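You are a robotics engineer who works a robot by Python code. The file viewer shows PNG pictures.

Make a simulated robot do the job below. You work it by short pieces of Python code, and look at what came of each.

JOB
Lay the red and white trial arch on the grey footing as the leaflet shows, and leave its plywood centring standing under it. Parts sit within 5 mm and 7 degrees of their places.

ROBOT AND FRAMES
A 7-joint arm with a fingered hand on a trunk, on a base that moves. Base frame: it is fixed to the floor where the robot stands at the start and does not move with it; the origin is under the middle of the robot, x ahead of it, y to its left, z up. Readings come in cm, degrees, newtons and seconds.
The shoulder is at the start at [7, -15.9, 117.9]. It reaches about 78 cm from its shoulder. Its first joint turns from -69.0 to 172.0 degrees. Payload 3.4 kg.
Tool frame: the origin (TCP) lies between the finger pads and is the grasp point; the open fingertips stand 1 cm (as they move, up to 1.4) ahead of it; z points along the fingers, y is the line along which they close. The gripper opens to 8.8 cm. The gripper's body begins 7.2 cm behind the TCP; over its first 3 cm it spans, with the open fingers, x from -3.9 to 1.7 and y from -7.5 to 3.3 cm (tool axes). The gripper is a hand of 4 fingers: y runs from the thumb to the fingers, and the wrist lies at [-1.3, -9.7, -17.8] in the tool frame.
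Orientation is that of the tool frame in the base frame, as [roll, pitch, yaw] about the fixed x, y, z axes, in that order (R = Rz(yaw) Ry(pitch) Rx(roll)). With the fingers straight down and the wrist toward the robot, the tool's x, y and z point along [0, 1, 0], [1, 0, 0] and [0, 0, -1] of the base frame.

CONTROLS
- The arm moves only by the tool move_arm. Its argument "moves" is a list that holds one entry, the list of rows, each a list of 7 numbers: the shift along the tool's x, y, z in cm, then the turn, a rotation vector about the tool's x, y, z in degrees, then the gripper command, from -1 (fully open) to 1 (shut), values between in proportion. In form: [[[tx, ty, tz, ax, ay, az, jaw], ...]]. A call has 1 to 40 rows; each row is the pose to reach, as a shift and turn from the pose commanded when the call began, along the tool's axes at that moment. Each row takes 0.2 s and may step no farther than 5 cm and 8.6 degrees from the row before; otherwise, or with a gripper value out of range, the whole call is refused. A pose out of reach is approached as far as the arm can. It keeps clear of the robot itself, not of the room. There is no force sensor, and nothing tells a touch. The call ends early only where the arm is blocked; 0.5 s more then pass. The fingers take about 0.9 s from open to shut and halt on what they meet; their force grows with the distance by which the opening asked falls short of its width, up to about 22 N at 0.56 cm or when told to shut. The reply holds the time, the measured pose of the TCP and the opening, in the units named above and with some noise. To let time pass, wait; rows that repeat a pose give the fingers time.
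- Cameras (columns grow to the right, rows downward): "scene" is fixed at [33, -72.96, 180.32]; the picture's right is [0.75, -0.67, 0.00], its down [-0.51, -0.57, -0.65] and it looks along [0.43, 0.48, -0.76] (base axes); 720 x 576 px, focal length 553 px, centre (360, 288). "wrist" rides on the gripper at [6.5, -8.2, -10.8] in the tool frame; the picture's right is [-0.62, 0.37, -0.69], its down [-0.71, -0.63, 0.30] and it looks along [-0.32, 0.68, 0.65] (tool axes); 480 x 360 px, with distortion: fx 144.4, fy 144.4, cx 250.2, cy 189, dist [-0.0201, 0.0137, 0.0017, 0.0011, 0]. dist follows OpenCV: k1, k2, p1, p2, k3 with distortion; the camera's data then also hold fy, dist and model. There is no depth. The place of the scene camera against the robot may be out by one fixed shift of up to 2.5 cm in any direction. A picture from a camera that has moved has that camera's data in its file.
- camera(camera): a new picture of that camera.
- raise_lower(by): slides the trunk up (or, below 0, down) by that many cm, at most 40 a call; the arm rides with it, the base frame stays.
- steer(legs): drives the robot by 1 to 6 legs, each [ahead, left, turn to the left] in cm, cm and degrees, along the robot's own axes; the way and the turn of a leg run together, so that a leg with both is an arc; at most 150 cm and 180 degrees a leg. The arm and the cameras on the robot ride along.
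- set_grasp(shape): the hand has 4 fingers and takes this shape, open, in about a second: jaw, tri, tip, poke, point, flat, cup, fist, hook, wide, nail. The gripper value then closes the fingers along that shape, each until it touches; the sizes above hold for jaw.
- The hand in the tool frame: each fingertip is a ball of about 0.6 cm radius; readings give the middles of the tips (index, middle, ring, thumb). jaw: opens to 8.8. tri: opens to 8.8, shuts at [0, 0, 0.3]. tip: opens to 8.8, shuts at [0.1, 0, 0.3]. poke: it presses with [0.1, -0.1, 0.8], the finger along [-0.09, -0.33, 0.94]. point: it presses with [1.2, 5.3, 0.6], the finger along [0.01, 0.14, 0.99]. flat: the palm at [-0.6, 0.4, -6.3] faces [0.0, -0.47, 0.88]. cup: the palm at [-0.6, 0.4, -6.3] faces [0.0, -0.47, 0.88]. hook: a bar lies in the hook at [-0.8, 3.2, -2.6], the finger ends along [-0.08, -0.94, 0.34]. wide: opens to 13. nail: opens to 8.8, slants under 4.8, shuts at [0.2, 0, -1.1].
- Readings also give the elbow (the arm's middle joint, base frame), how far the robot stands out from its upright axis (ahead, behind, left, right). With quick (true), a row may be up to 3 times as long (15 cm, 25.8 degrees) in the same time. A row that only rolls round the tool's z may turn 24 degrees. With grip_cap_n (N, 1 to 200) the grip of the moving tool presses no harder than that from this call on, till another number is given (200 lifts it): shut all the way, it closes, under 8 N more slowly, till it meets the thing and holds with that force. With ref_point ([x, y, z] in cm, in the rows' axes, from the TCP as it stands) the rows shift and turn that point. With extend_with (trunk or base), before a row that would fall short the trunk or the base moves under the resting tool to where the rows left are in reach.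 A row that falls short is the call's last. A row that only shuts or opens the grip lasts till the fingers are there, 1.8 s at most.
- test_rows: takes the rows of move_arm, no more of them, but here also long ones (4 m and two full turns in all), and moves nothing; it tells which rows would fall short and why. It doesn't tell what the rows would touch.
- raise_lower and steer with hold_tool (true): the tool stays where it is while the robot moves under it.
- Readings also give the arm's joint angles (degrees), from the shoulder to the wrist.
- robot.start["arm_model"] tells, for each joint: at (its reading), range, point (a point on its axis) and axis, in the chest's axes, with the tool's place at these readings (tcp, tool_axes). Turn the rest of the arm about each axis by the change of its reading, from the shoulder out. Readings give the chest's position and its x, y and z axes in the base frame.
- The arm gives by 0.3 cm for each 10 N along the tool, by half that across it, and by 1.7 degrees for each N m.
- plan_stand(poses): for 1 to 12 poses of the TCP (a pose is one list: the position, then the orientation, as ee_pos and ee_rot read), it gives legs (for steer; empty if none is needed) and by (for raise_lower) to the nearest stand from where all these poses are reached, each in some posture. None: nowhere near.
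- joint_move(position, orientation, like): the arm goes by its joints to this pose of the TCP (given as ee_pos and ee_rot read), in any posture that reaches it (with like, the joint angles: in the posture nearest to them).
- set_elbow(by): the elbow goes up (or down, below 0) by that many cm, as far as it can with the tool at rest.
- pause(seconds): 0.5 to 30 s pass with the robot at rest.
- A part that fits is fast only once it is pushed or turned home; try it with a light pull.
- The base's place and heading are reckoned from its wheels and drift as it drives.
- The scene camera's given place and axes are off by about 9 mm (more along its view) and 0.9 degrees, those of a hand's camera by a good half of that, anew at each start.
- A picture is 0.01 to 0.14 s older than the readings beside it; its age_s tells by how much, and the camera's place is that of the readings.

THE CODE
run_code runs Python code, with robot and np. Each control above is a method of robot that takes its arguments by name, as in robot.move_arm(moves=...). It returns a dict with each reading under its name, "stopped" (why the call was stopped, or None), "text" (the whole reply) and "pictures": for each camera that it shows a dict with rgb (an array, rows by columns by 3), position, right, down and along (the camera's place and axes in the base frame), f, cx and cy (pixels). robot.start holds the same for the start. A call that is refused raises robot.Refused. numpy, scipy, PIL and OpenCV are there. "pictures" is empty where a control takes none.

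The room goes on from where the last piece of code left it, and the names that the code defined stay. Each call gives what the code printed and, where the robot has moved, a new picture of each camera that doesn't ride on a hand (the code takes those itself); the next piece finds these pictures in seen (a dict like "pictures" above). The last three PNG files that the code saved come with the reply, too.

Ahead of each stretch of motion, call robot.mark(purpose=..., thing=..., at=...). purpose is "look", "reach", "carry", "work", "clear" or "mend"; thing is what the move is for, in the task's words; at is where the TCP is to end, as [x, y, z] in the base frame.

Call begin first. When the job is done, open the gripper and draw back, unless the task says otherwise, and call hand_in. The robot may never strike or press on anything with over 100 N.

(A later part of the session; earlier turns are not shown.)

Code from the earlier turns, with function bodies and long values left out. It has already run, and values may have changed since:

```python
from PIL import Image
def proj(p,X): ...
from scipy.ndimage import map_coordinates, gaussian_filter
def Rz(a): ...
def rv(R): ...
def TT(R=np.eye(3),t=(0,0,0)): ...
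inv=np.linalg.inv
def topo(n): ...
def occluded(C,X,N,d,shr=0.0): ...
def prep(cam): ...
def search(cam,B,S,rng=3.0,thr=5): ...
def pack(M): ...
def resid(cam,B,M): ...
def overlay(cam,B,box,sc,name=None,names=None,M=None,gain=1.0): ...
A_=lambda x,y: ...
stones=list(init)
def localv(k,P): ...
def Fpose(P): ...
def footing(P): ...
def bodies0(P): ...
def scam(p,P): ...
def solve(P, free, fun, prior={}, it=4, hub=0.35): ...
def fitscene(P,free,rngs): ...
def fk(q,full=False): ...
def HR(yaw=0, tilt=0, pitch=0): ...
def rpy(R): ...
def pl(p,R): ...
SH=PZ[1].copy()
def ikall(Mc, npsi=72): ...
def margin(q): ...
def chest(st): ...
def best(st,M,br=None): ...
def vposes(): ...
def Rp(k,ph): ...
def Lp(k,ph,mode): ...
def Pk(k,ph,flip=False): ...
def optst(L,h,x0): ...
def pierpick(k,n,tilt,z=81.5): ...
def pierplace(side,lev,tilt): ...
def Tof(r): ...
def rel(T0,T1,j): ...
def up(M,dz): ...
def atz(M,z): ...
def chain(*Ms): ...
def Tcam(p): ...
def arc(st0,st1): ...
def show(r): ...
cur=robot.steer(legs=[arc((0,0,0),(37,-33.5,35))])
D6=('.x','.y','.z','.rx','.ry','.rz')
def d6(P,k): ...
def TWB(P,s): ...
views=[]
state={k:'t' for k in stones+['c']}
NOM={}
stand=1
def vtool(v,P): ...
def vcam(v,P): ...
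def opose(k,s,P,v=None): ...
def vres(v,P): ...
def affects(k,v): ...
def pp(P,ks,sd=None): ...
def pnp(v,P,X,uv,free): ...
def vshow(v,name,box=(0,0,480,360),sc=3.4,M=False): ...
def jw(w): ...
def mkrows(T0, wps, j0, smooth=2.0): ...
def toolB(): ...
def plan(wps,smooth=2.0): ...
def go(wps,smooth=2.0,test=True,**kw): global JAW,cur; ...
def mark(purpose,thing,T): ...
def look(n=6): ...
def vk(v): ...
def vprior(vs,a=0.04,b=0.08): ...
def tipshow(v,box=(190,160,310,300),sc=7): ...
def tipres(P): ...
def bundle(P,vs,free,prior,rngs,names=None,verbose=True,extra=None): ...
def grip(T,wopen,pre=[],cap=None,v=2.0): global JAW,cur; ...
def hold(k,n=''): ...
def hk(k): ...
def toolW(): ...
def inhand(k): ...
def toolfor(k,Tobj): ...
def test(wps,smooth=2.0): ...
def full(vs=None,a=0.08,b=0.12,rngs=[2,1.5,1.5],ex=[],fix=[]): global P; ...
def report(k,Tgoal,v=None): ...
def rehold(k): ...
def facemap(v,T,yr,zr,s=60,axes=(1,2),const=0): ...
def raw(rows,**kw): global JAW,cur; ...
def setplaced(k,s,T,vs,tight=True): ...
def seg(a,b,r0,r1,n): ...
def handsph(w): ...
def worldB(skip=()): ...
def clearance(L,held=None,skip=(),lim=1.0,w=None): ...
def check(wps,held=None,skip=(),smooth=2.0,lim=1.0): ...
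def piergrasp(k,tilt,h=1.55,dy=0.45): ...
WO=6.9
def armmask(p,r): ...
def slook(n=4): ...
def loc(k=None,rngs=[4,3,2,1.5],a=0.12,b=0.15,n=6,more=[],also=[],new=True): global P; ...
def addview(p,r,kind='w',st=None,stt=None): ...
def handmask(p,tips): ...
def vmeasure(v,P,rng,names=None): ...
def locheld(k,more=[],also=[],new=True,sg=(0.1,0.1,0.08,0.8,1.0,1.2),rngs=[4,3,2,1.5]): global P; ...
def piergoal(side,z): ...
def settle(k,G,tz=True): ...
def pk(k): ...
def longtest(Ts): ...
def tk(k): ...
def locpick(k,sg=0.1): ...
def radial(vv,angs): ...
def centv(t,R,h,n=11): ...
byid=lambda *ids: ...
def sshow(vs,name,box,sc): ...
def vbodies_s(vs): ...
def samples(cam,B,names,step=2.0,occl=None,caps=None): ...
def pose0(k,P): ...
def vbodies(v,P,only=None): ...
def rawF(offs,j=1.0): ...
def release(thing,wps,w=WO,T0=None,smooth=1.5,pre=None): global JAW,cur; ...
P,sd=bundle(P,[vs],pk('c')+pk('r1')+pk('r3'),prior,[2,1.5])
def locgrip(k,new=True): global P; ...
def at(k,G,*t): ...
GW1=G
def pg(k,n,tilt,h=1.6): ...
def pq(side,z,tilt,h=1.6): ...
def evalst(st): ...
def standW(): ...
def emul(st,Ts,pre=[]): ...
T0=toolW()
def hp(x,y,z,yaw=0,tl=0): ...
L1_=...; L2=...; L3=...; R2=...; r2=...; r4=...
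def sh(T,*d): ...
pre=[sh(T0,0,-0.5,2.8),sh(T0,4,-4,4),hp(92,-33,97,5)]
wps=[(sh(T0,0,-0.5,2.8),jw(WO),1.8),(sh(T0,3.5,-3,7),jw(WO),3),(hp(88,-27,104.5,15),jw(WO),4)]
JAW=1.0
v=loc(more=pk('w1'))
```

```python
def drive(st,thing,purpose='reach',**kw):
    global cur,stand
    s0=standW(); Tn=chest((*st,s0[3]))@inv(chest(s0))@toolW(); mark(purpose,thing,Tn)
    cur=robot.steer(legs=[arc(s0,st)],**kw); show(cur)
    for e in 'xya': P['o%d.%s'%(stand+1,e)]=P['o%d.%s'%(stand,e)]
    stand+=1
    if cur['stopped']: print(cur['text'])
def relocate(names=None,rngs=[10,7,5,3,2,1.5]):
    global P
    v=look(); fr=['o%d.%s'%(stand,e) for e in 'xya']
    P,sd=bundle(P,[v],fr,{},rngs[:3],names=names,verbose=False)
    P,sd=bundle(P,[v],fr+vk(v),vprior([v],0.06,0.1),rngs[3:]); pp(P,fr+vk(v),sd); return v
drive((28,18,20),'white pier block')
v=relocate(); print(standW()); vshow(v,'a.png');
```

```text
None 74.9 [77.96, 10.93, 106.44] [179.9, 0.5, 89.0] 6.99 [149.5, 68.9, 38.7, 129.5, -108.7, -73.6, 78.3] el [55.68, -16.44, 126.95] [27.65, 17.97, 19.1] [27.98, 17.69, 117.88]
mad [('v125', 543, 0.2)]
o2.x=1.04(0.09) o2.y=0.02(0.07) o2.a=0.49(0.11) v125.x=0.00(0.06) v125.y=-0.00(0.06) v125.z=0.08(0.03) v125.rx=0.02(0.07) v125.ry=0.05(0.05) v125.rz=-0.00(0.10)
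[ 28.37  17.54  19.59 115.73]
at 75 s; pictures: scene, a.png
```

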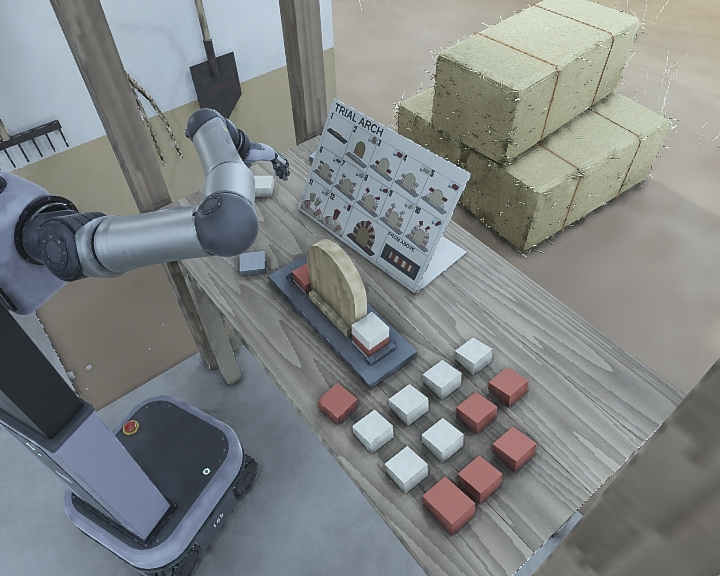

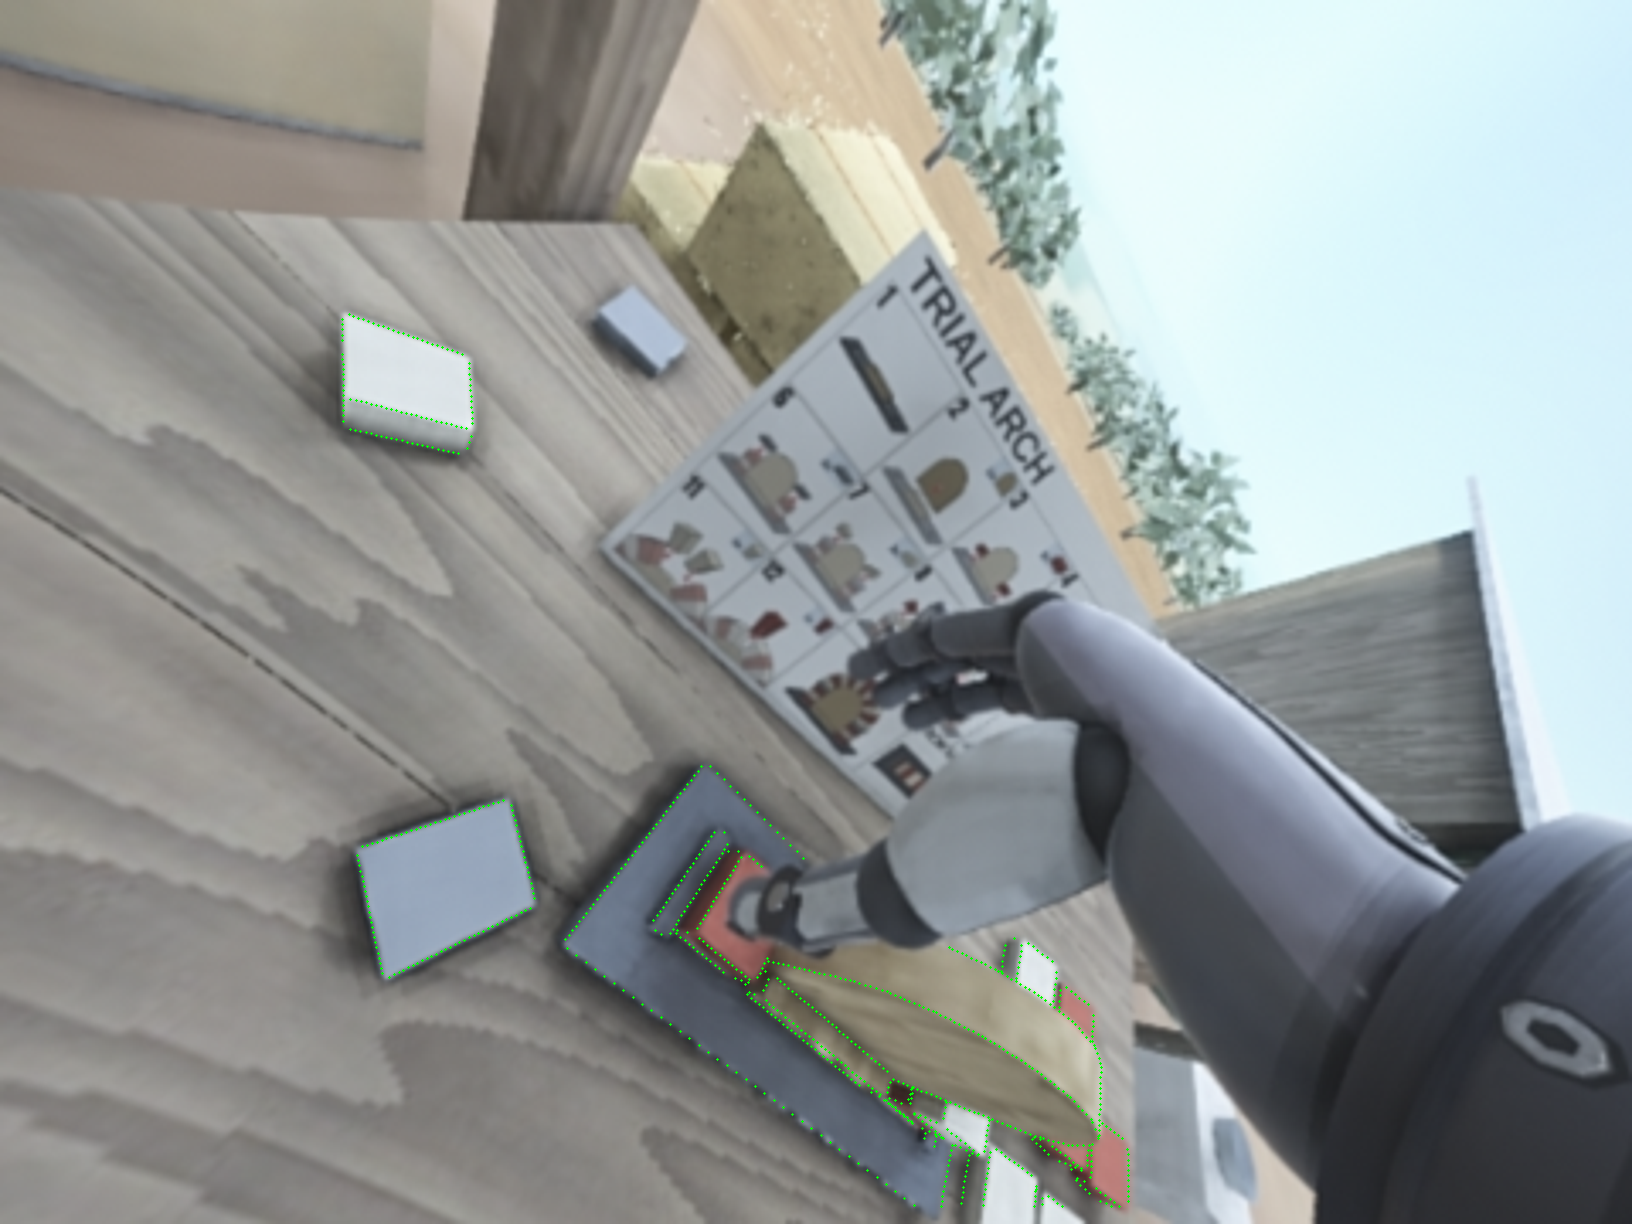

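```python
state['g2']='t'; v['state']['g2']='t'; stones.append('g2')
P,sd=bundle(P,[v],tk('g2'),{},[5,3,2],names=['g2']); pp(P,tk('g2'),sd)
_slook=slook
def slook(n=4):
    v=_slook(n)
    if v['state'].get('g2')=='t': v['state'].pop('g2')
    return v
vs=slook(8); vS2=vs
SEL=byid(0,1,2,3,5,11,12,13,105,106,107,108,118,120,124,125)+[vs]
sd=full(SEL,rngs=[2,1.5],ex=['sink']); pp(P,pk('c')+pk('r3')+pk('r1')+pk('w1')+tk('g2'))
F=Fpose(P)
w2=pg('w2',1,-12); L1_=pq(1,3,-12)
for n,tl in((1,-6),(0,-3)):
    r4=pg('r4',n,tl); L2=pq(1,6,tl)
    print(n,longtest([up(w2,4),w2,up(w2,4),up(L1_,3),L1_,up(L1_,4),up(r4,4),r4,up(r4,4),up(L2,3),L2,up(L2,4),hp(67,-3,92),up(pg('r2',0,8),5),pg('r2',0,8),up(pq(-1,6,8),3)]))
    print(clearance([(r4,jw(WO))],lim=4))
```

```text
mad [('v125', 29, 0.09)]
g2.x=112.43(0.12) g2.y=34.85(0.13) g2.a=11.79(2.18)
mad [('v0', 1928, 0.12), ('v1', 479, 0.21), ('v2', 1041, 0.15), ('v3', 354, 0.14), ('v5', 726, 0.16), ('v11', 676, 0.16), ('v12', 737, 0.18), ('v13', 248, 0.14), ('v105', 611, 0.19), ('v106', 761, 0.14), ('v107', 675, 0.15), ('v108', 491, 0.15), ('v118', 503, 0.18), ('v120', 85, 0.17), ('v124', 577, 0.2), ('v125', 573, 0.17), ('v126', 1528, 0.12)]
F.D=13.02(0.03) F.L=37.90(0.06) F.H=1.80(0.03) ra.L=13.94(0.05) ra.w=1.40(0.02) ra.h=2.11(0.02) ra.g=3.14(0.03) st.D=6.94(0.04) st.w=1.40(0.02) st.h=0.74(0.02) st.y=14.15(0.02) sq.D=5.36(0.02) sq.i=8.62(0.03) c.t=2.98(0.01) c.R=8.42(0.02) c.h=10.85(0.03) p.D=5.47(0.02) p.L=5.47(0.02) p.H=2.99(0.03) g.D=6.01(0.04) g.L=5.99(0.04) g.H=1.78(0.07) v.D=5.49(0.01) v.L=5.48(0.01) v.t=2.40(0.03) v.al=16.41(0.18) k.L=7.21(0.05) s.rx=0.86(0.07) s.ry=0.61(0.08) s.z=-1.80(0.17) o.z=-2.20(0.10) o0.x=0.65(0.21) o0.y=-0.41(0.20) o0.a=0.07(0.22) o1.x=1.08(0.18) o1.y=-1.11(0.13) o1.a=0.29(0.08) o2.x=1.18(0.21) o2.y=0.04(0.18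) o2.a=0.46(0.16) w.x=0.14(0.07) w.y=-0.97(0.07) w.z=0.54(0.14) w.rx=-0.65(0.07) w.ry=-0.11(0.06) w.rz=-0.26(0.06) sink=0.21(0.04)
v1 [ 0.    0.    0.   -0.02  0.01  0.  ]
v2 [ 0.    0.06  0.02  0.01 -0.09  0.04]
v3 [ 0.   -0.03 -0.07  0.08 -0.01 -0.03]
v5 [ 0.05 -0.16  0.05  0.09  0.01  0.  ]
v11 [ 0.01  0.    0.1  -0.02  0.01  0.06]
v12 [ 0.03 -0.01 -0.03 -0.01  0.04  0.  ]
v13 [-0.04 -0.05 -0.08  0.01 -0.02 -0.04]
v105 [-0.08 -0.02 -0.03 -0.   -0.03  0.07]
v106 [-0.   -0.06  0.01 -0.02  0.02  0.  ]
v107 [-0.06  0.   -0.06 -0.04 -0.01 -0.05]
v108 [ 0.03  0.06 -0.01 -0.01  0.05  0.06]
v118 [ 0.03  0.13  0.04 -0.05 -0.01 -0.04]
v120 [-0.    0.02 -0.02 -0.01  0.01 -0.01]
v124 [ 0.    0.07  0.01  0.03 -0.04 -0.05]
v125 [ 0.   -0.    0.06 -0.    0.05  0.  ]
cp.x=-0.04 cp.y=-0.02 cp.z=0.00 cp.rx=0.00 cp.ry=0.18 cp.rz=0.09 r3p.x=0.13 r3p.y=0.01 r3p.z=0.00 r3p.rx=0.01 r3p.ry=-0.01 r3p.rz=-0.01 r1p.x=0.01 r1p.y=-0.10 r1p.z=0.00 r1p.rx=0.01 r1p.ry=0.02 r1p.rz=-0.56 w1p.x=0.03 w1p.y=-0.01 w1p.z=0.01 w1p.rx=-0.00 w1p.ry=0.00 w1p.rz=1.14 g2.x=112.72 g2.y=34.91 g2.a=11.56
1 would fall short: row 13, 14 (row 13: joint 4 at its end (1 is at the shoulder); short by 4.5 cm and 2.0 degrees; another posture of the arm reaches the last pose; with extend_with the robot looks for a place from which the rows are in reach)
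{('finger', 'postL'): (3.56, 0), ('tip', 'table'): (0.38, 0), ('finger', 'table'): (1.4, 0), ('thumb', 'table'): (1.62, 0), ('tip', 'r4'): (0.72, 0), ('finger', 'r4'): (0.86, 0), ('thumb', 'r4'): (0.57, 0)}
0 would fall short: row 13, 14 (row 13: joint 4 at its end (1 is at the shoulder); short by 4.3 cm and 1.0 degrees; another posture of the arm reaches the last pose; with extend_with the robot looks for a place from which the rows are in reach)
{('cam', 'postL'): (-0.83, 0), ('tip', 'table'): (0.41, 0), ('finger', 'table'): (1.44, 0), ('thumb', 'table'): (1.62, 0), ('tip', 'r4'): (0.72, 0), ('finger', 'r4'): (0.86, 0), ('thumb', 'r4'): (0.57, 0)}
at 75 s; pictures: scene
```

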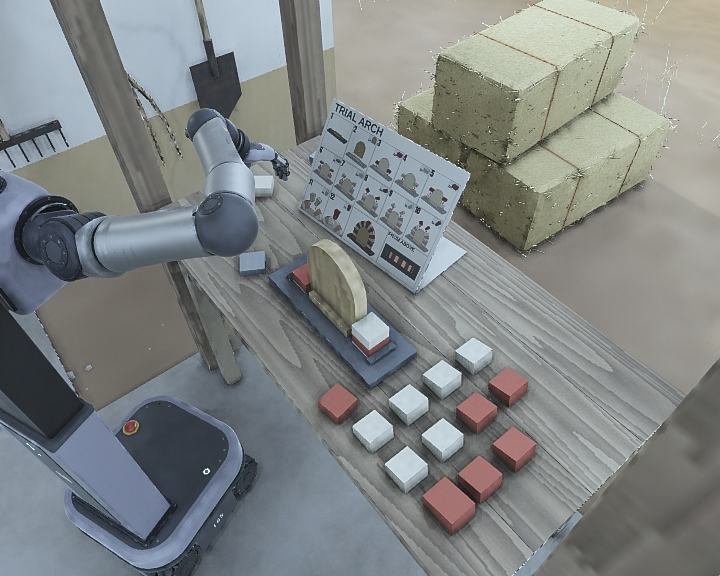

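```python
for k in('w2','r4'): P[k+'.a']+=90
def pick(k,thing,gf,vias=[],w=WO,h=3.6):
    Tg=gf(); wps=vias+[(up(Tg,h+3),jw(w),4),(up(Tg,h),jw(w),2.2)]
    rows,L=plan(wps); c=clearance([(toolW(),JAW)]+L,lim=0.7); print(c)
    if any(x[0]<0.45 for x in c.values()): raise RuntimeError('too close')
    mark('reach',thing,Tg); go(wps); v=locpick(k); Tg=gf(); d=(inv(toolW())@Tg); print('to go',d[:3,3],rv(d[:3,:3]))
    if np.linalg.norm(toolW()[:2,3]-Tg[:2,3])>0.9: vshow(v,'b.png'); raise RuntimeError('check')
    grip(Tg,w,v=1.6); v=locgrip(k); vshow(v,'b.png',(120,140,360,330),4); return v
def carry(k,thing,G,wps):
    rows,L=plan(wps); c=clearance([(toolW(),JAW)]+L[1:],held=k,lim=0.9); print(c)
    if any(x[0]<0.25 and kk[1]!='table' for kk,x in c.items()): raise RuntimeError('too close')
    mark('carry',thing,toolfor(k,G)); go(wps); v=locheld(k); report(k,G); vshow(v,'a.png',(60,70,360,330),5); return v
v=pick('w2','white pier block',lambda:piergrasp('w2',-12,1.65,0.55),[(hp(87,28,94,28,-7),jw(WO),4.5)])
G=Fpose(P)@TT(t=(0,11.27,3.0)); T0=toolW()
v=carry('w2','white pier block',G,[(up(T0,4),1,2.2),(TT(HR(22,-12),(84,18,89)),1,4.5),(at('w2',G,0,3,2.2),1,3.5),(at('w2',G,0,0.4,1.1),1,1.6)])
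```

```text
{}
11 rows; None 78.2 [90.49, 35.69, 87.38] [180.0, 11.8, 136.7] 6.99 [97.7, 14.7, 47.5, 66.7, -103.5, -28.3, 40.6] el [68.02, 9.38, 119.7] [27.65, 17.98, 19.1] [27.98, 17.63, 117.92]
  off [-0.18 -0.01 -0.13] [-0.05  0.21  0.26]
mad [('v127', 103, 0.09)]
v127.x=0.09(0.08) v127.y=-0.05(0.08) v127.z=0.06(0.06) v127.rx=0.00(0.14) v127.ry=0.00(0.14) v127.rz=-0.00(0.15) w2.x=91.68(0.08) w2.y=35.65(0.08) w2.a=47.33(0.49)
to go [0.78 0.09 3.61] [ 0.07 -0.21 -0.16]
None 81.1 [90.47, 35.7, 83.43] [-179.9, 12.3, 137.2] 5.0 [92.7, 12.0, 45.6, 61.5, -105.9, -25.0, 42.4] el [67.23, 10.69, 117.21] [27.65, 17.97, 19.1] [27.99, 17.63, 117.91]
[[0.51, 3.09, 0.29], [-0.87, 3.15, 0.28], [-2.3, 3.06, 0.17], [0.03, -3.22, 0.36]]
  off [-0.1  -0.13  0.17] [ 0.04 -0.31 -0.33]
mad [('v128', 130, 0.27)]
v128.x=-0.00(0.12) v128.y=-0.00(0.12) v128.z=-0.00(0.12) v128.rx=0.00(0.15) v128.ry=0.00(0.15) v128.rz=-0.00(0.15) w2h.x=-0.23(0.05) w2h.y=-0.11(0.04) w2h.z=0.02(0.04) w2h.rx=0.09(0.34) w2h.ry=0.10(0.45) w2h.rz=-0.32(0.62)
{('HELD', 'table'): (0.49, 0), ('HELD', 'c'): (0.47, 13)}
15 rows; None 85.4 [78.2, 0.03, 89.43] [-179.6, 12.3, 86.9] 4.96 [133.1, 81.5, 22.3, 126.3, -142.7, -67.0, 78.9] el [54.23, -18.94, 119.47] [27.65, 17.98, 19.1] [27.86, 17.58, 117.8]
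  off [ 0.08 -0.01  0.08] [0.17 0.08 0.09]
mad [('v129', 588, 0.19)]
v129.x=0.14(0.01) v129.y=-0.16(0.01) v129.z=-0.02(0.03) v129.rx=0.01(0.10) v129.ry=-0.11(0.06) v129.rz=-0.04(0.03) w2h2.x=0.00(0.05) w2h2.y=-0.07(0.04) w2h2.z=-0.04(0.05) w2h2.rx=0.17(0.54) w2h2.ry=-0.22(0.46) w2h2.rz=-0.57(0.50)
w2 from goal [-0.18  0.53  0.96] [ 0.14 -0.06 -0.65]
at 85 s; pictures: scene, b.png, a.png
```

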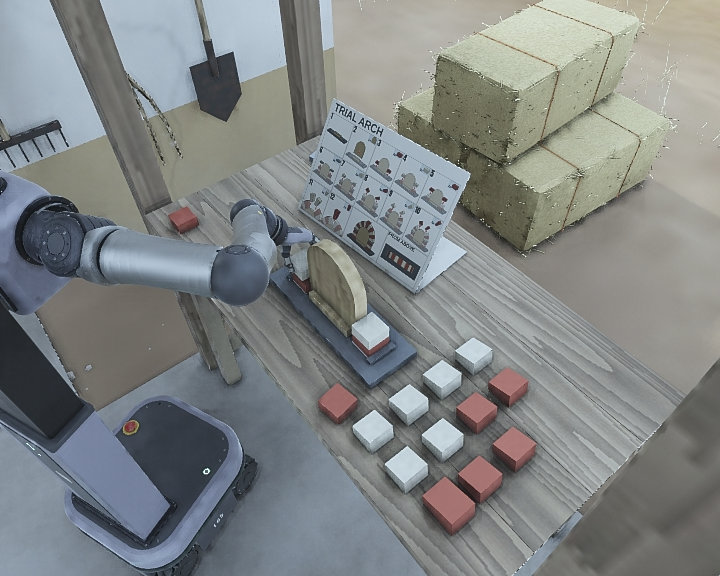

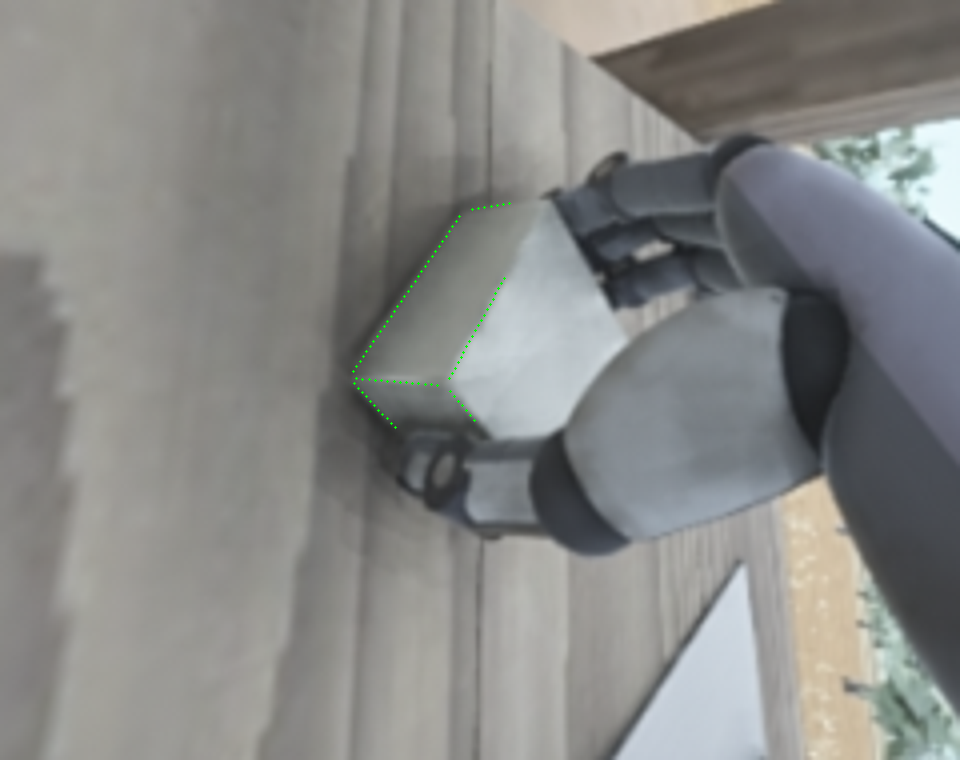

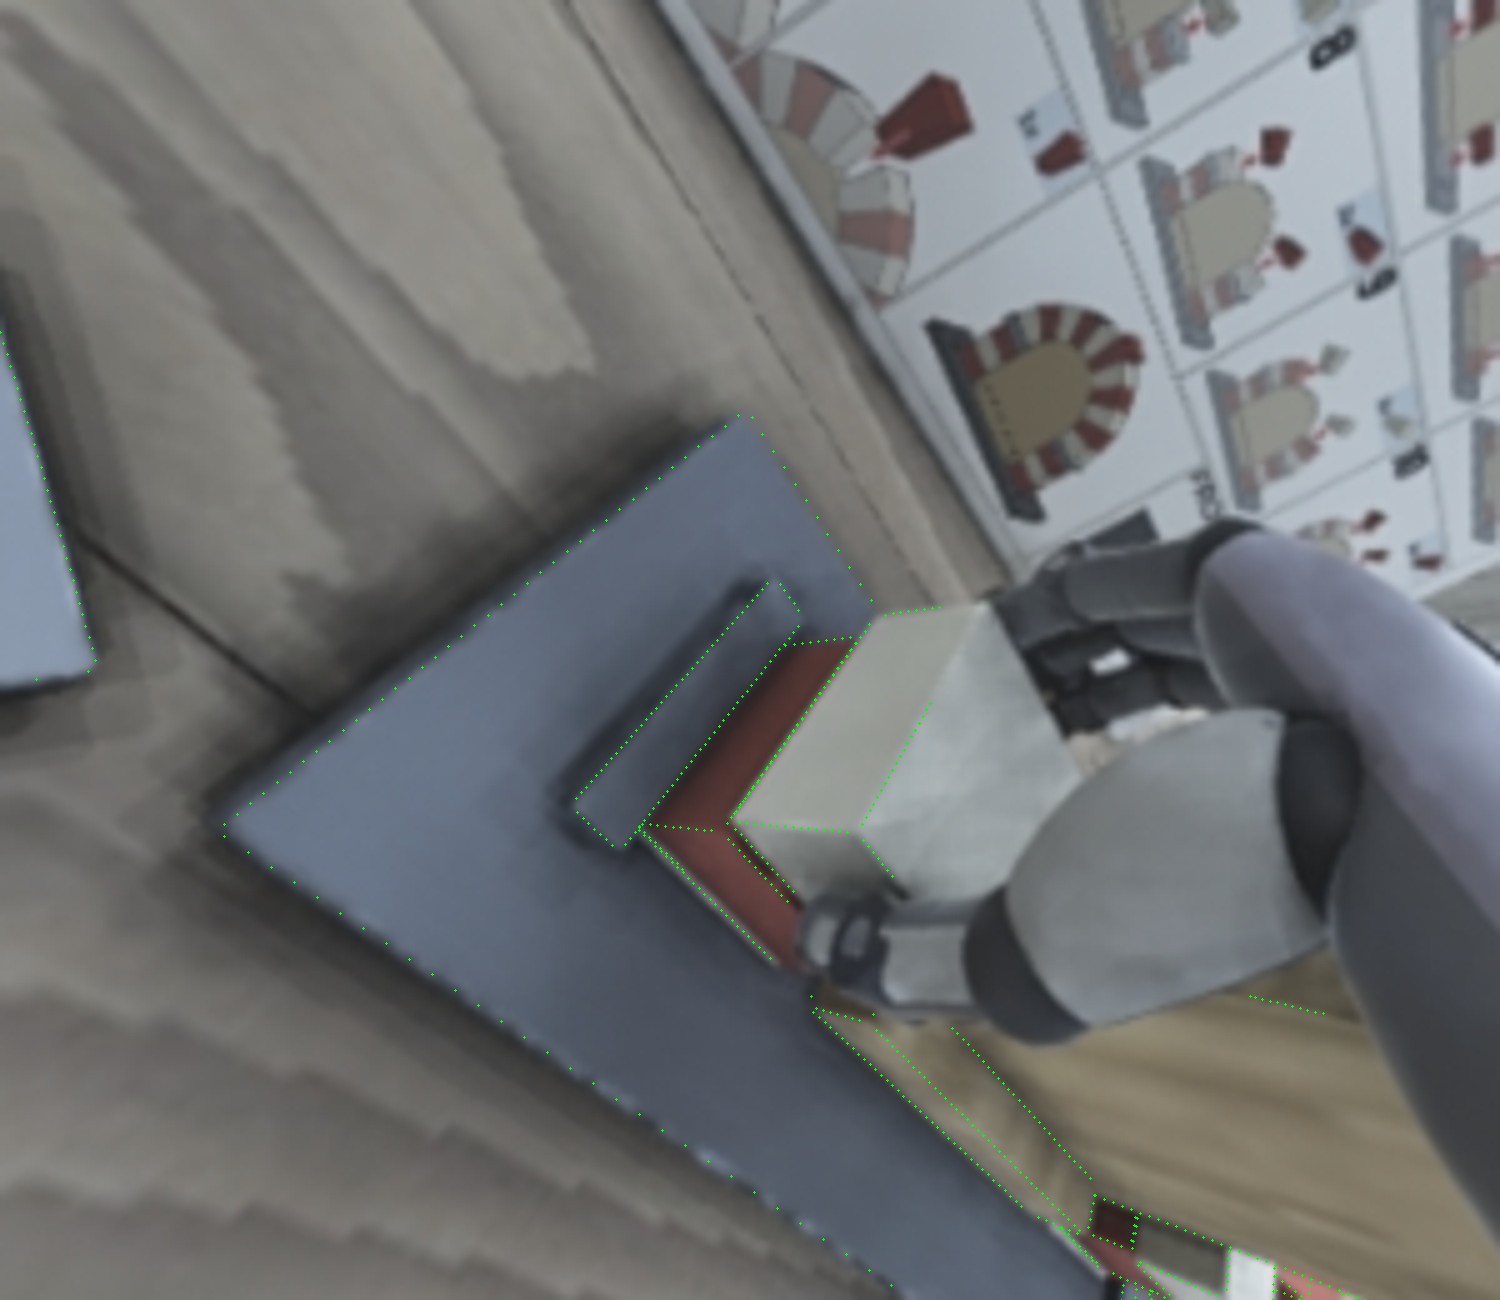

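```python
def setdown(k,G,bias=TT(),down=-0.03):
    Gb=G@bias
    go([(at(k,Gb,0,0,0.45),1,0.4),(at(k,Gb,0,0,down),1,0.35)],smooth=1.0)
    v=locheld(k); E=report(k,G); vshow(v,'a.png',(60,70,360,330),5); return E
E=setdown('w2',G,TT(Rz(-0.5),(0,-0.05,0)))
if np.abs(E[:3,3]).max()<0.25:
    settle('w2',G); GW2=G; T0=toolW()
    release('white pier block',[(sh(T0,0,0.4,2.6),jw(WO),1.8),(sh(T0,-0.5,3,4),jw(WO),3)])
    v=loc(more=pk('w2')); report('w2',G); vshow(v,'b.png',(60,70,360,330),4)
```

```text
5 rows; None 87.0 [78.39, -0.42, 88.66] [-179.7, 12.3, 86.9] 4.96 [132.1, 81.8, 21.6, 125.2, -144.0, -65.5, 79.3] el [53.97, -19.08, 119.35] [27.65, 17.98, 19.1] [27.86, 17.57, 117.8]
  off [-0.08  0.08 -0.16] [-0.05  0.17  0.23]
mad [('v130', 596, 0.19)]
v130.x=0.08(0.01) v130.y=-0.09(0.01) v130.z=0.02(0.02) v130.rx=-0.02(0.10) v130.ry=-0.03(0.06) v130.rz=-0.06(0.03) w2h3.x=0.02(0.04) w2h3.y=-0.02(0.04) w2h3.z=-0.02(0.04) w2h3.rx=0.21(0.58) w2h3.ry=-0.11(0.46) w2h3.rz=-0.21(0.50)
w2 from goal [ 0.01 -0.03  0.09] [ 0.35 -0.21 -0.86]
clear {}
None 89.3 [77.9, 2.56, 92.77] [-179.7, 12.3, 86.9] 7.01 [135.8, 77.7, 25.2, 129.3, -136.6, -71.6, 80.0] el [55.02, -18.19, 121.19] [27.65, 17.98, 19.1] [27.84, 17.6, 117.8]
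mad [('v131', 507, 0.19)]
v131.x=0.13(0.02) v131.y=-0.06(0.01) v131.z=-0.15(0.03) v131.rx=-0.03(0.09) v131.ry=-0.03(0.07) v131.rz=-0.05(0.03) w2p.x=-0.04(0.04) w2p.y=-0.02(0.04) w2p.z=-0.01(0.03) w2p.rx=-0.01(0.15) w2p.ry=0.00(0.15) w2p.rz=-1.10(0.76)
w2 from goal [-0.04 -0.02 -0.01] [-0.01  0.   -1.1 ]
at 89 s; pictures: scene, a.png, b.png
```

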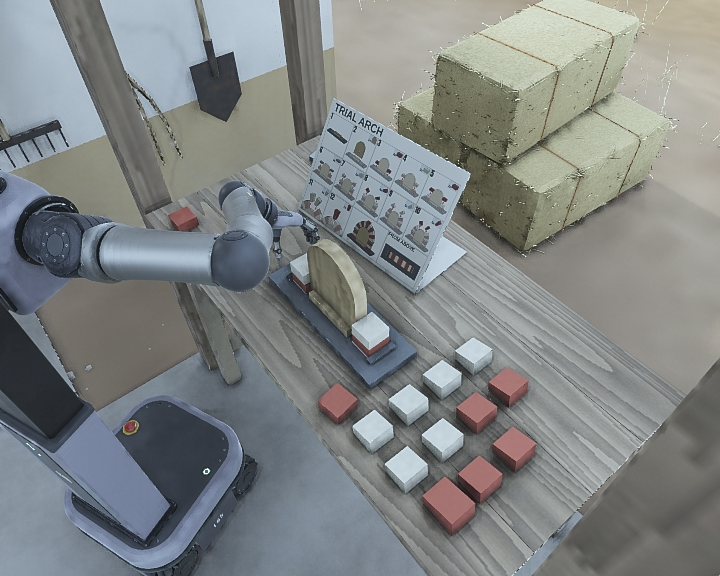

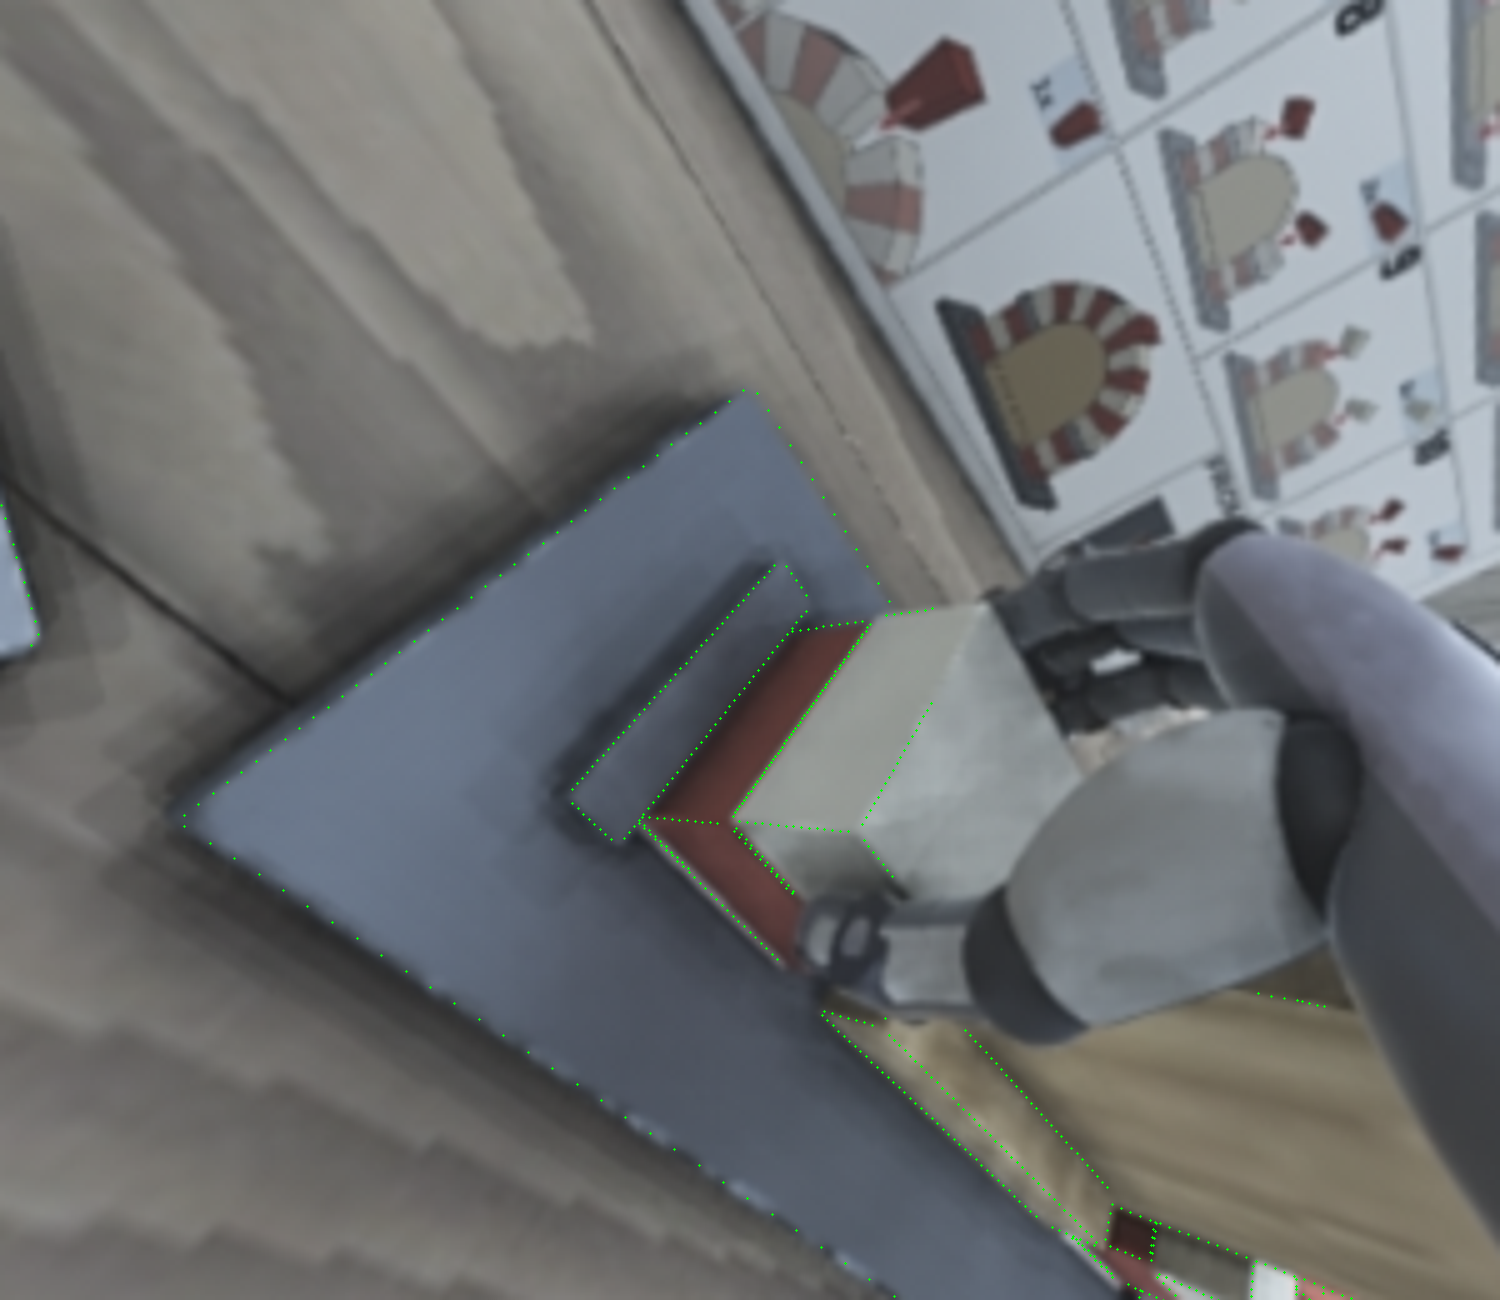

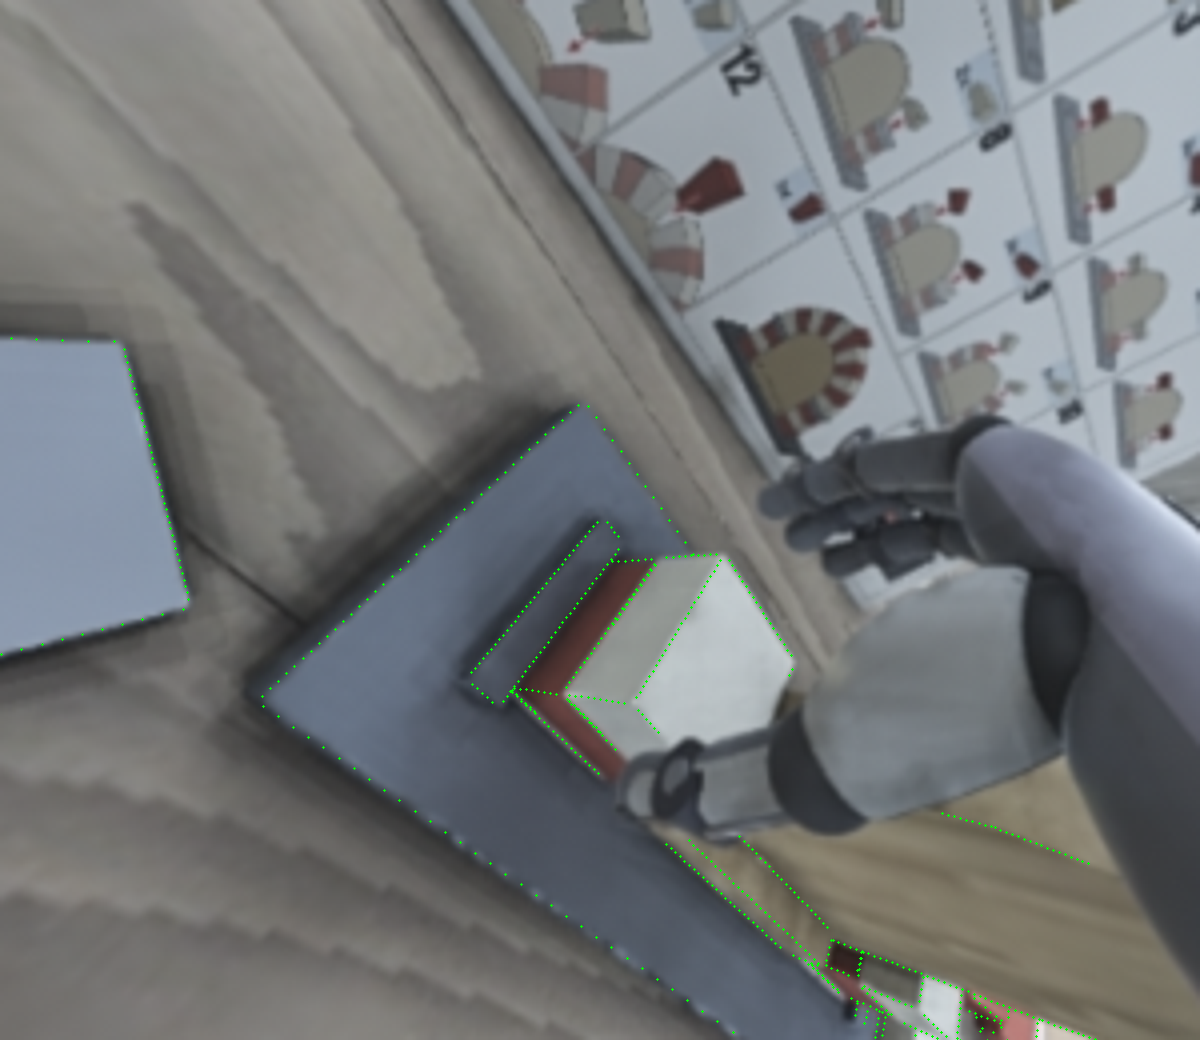

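```python
v=pick('r4','red pier block',lambda:piergrasp('r4',-8,1.7,0.7),[(hp(75,22,89.5,45,-10),jw(WO),4.5)])
G=Fpose(P)@TT(t=(0,11.25,6.0)); T0=toolW()
v=carry('r4','red pier block',G,[(up(T0,3.5),1,2.2),(hp(76,20,90,42,-8),1,4.5),(at('r4',G,0,3,2.0),1,3.5),(at('r4',G,0,0.4,1.1),1,1.6)])
```

```text
{}
15 rows; None 92.9 [66.97, 38.33, 87.09] [-179.9, 7.7, 177.7] 7.01 [108.2, 19.6, 44.1, 111.0, -135.6, -19.2, 55.2] el [66.88, 6.82, 124.44] [27.65, 17.98, 19.1] [27.86, 17.7, 117.79]
  off [ 0.11 -0.06  0.06] [-0.06  0.19 -0.17]
mad [('v132', 102, 0.2)]
v132.x=0.12(0.08) v132.y=-0.02(0.08) v132.z=0.09(0.07) v132.rx=0.00(0.15) v132.ry=0.07(0.10) v132.rz=-0.02(0.12) r4.x=68.51(0.08) r4.y=38.33(0.08) r4.a=87.52(0.66)
to go [0.19 0.1  3.42] [ 0.12 -0.27  0.62]
None 95.7 [67.32, 38.37, 83.78] [-179.6, 8.2, 177.4] 4.99 [100.9, 19.6, 45.6, 106.8, -140.4, -20.8, 55.3] el [67.64, 7.01, 121.09] [27.65, 17.97, 19.1] [27.87, 17.69, 117.78]
[[0.43, 2.88, 0.28], [-0.88, 3.02, 0.26], [-2.29, 2.9, -0.03], [0.15, -3.33, 0.31]]
  off [-0.2   0.04  0.01] [ 0.27 -0.1  -0.18]
mad [('v133', 123, 0.2)]
v133.x=0.00(0.12) v133.y=0.01(0.10) v133.z=-0.00(0.09) v133.rx=-0.00(0.15) v133.ry=-0.01(0.12) v133.rz=-0.01(0.13) r4h.x=-0.16(0.05) r4h.y=-0.10(0.05) r4h.z=-0.01(0.04) r4h.rx=-0.01(0.36) r4h.ry=0.19(0.50) r4h.rz=-1.77(0.86)
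{('HELD', 'table'): (0.47, 0), ('HELD', 'c'): (0.45, 14)}
16 rows; None 99.6 [78.24, -0.03, 92.87] [-179.9, 7.8, 88.0] 4.92 [135.0, 93.8, 31.1, 128.5, -138.2, -69.7, 65.4] el [50.34, -20.94, 115.97] [27.65, 17.98, 19.1] [27.92, 17.6, 117.78]
  off [-0.12 -0.18 -0.01] [-0.02  0.41  0.13]
mad [('v134', 624, 0.25)]
v134.x=0.08(0.01) v134.y=-0.06(0.01) v134.z=0.03(0.03) v134.rx=0.01(0.09) v134.ry=-0.02(0.06) v134.rz=-0.06(0.03) r4h2.x=-0.15(0.04) r4h2.y=0.15(0.04) r4h2.z=-0.02(0.06) r4h2.rx=-0.11(0.73) r4h2.ry=-1.15(0.84) r4h2.rz=-0.54(0.60)
r4 from goal [-0.4   0.52  1.05] [ 0.28 -1.16 -0.62]
at 100 s; pictures: scene, b.png, a.png
```

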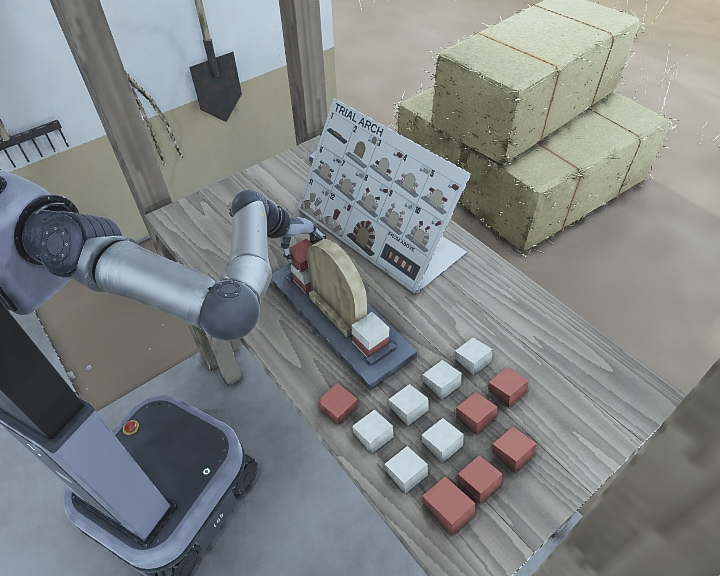

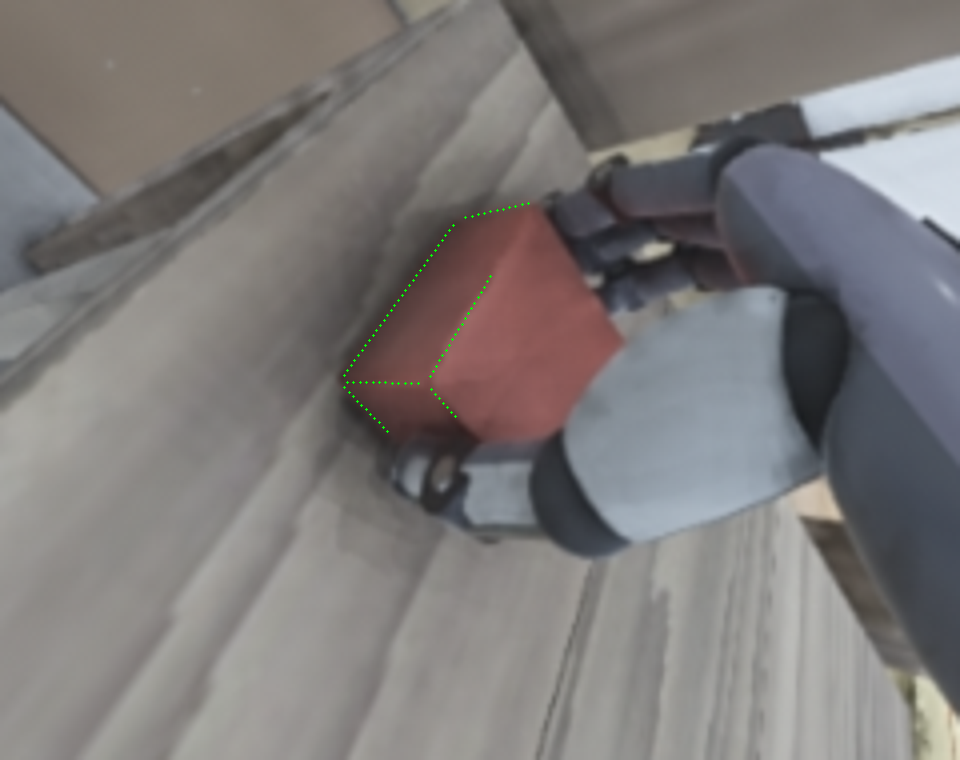

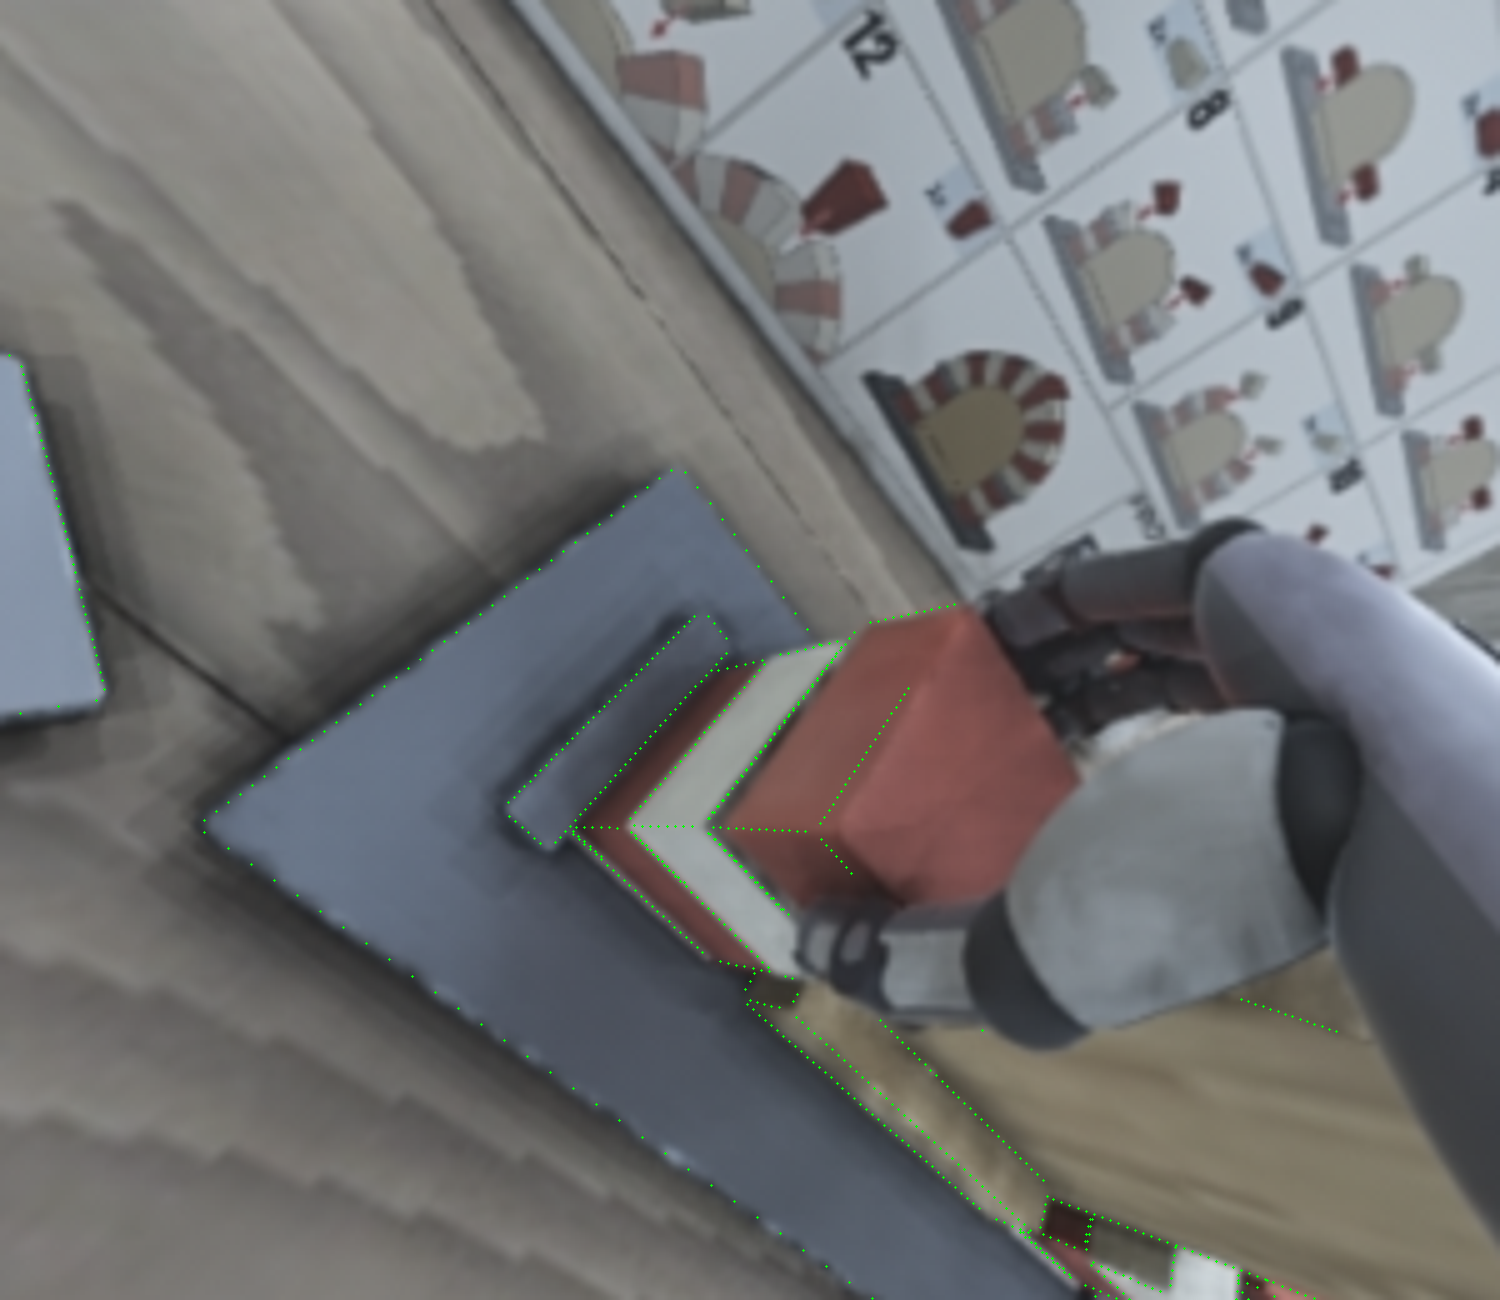

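```python
def isred(k): return (k[0] in 'rb' and k[:2]!='ra') or k=='key'
def search(cam,B,S,rng=3.0,thr=4):
    if not S: return None
    im=prep(cam)
    A=np.array([B[k][i] for k,i,j,s,_ in S]);Bb=np.array([B[k][j] for k,i,j,s,_ in S]);s=np.array([o[3] for o in S])[:,None];kind=np.array([o[4] for o in S])
    X=A*(1-s)+Bb*s; uv=proj(cam,X); t=proj(cam,X+(Bb-A)*0.01)-uv; t/=np.linalg.norm(t,axis=1)[:,None]; n=np.c_[-t[:,1],t[:,0]]
    cen={k:B[k].mean(0) for k in {o[0] for o in S}}; Cn=np.array([cen[o[0]] for o in S])
    sg=np.sign(((proj(cam,X+(Cn-X)*0.05)-uv)*n).sum(1)); sg[sg==0]=1; n=n*sg[:,None]
    o=np.arange(-rng-1.5,rng+1.51,0.25); pr=0
    for w in(-1,0,1):
        Pp=uv[:,None]+o[None,:,None]*n[:,None]+w*t[:,None]-0.5
        pr=pr+np.stack([map_coordinates(im[...,c],[Pp[...,1],Pp[...,0]],order=1,mode='nearest') for c in range(3)],-1)/3
    dd=np.zeros_like(pr); dd[:,3:-3]=(pr[:,6:]-pr[:,:-6])/1.5
    g=np.linalg.norm(dd,axis=2)/1.73
    red=np.array([isred(x[0]) for x in S]); m=red&(kind==0)
    g[m]=np.maximum(dd[m,:,0]-(dd[m,:,1]+dd[m,:,2])/2,0)*0.7
    g[red&(kind==1)]*=1.6
    l=pr.mean(2); rg=np.zeros_like(g); rg[:,5:-5]=l[:,5:-5]-(l[:,10:]+l[:,:-10])/2
    g[kind==2]=rg[kind==2]
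    g=gaussian_filter(g,(0,1.0))
    pk_=np.zeros_like(g,bool); pk_[:,1:-1]=(g[:,1:-1]>=g[:,2:])&(g[:,1:-1]>g[:,:-2]); pk_&=(abs(o)<=rng)[None]
    sc=np.where(pk_,g*np.exp(-0.5*(o/(0.8*rng))**2)[None],0); ix=np.clip(sc.argmax(1),1,len(o)-2); r=np.arange(len(S))
    a,b,c=g[r,ix-1],g[r,ix],g[r,ix+1]; off=o[ix]+0.25*np.clip(0.5*(a-c)/np.minimum(a-2*b+c,-1e-6),-1,1)
    ok=(sc.max(1)>0)&(b>thr); w=np.clip(b/20,0,1)*ok
    return dict(S=[x for x,q in zip(S,ok) if q],uv=(uv+off[:,None]*n)[ok],n=n[ok],w=w[ok],off=off[ok],tot=len(S))
vg=views[-2]
pr={**vprior([vg],0.12,0.15),**{'r4h'+e:(0,s) for e,s in zip(D6,[0.3,0.3,0.05,0.4,0.6,3])}}
P,sd=bundle(P,[vg],['r4h'+e for e in D6],pr,[3,2,1.5],names=['r4']); pp(P,['r4h'+e for e in D6],sd)
NOM['r4h2']=NOM['r4h']@d6(P,'r4h')
for k in hk('r4'): P[k]=0.0
v=locheld('r4',new=False); report('r4',G)
Image.fromarray(np.hstack([vshow(vg,None,(180,165,300,275),7,M=True),vshow(v,None,(180,165,300,275),7,M=True)])).save('a.png')
```

```text
mad [('v133', 120, 0.27)]
r4h.x=-0.16(0.05) r4h.y=-0.06(0.04) r4h.z=-0.00(0.04) r4h.rx=0.07(0.35) r4h.ry=0.23(0.46) r4h.rz=-2.42(0.74)
mad [('v134', 660, 0.19)]
v134.x=0.08(0.01) v134.y=-0.06(0.01) v134.z=0.04(0.03) v134.rx=0.02(0.09) v134.ry=-0.01(0.06) v134.rz=-0.05(0.03) r4h2.x=0.01(0.05) r4h2.y=-0.07(0.03) r4h2.z=-0.00(0.05) r4h2.rx=-0.00(0.49) r4h2.ry=0.26(0.48) r4h2.rz=0.50(0.50)
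r4 from goal [-0.24  0.32  1.08] [ 0.48  0.3  -0.23]
at 100 s; pictures: a.png
```

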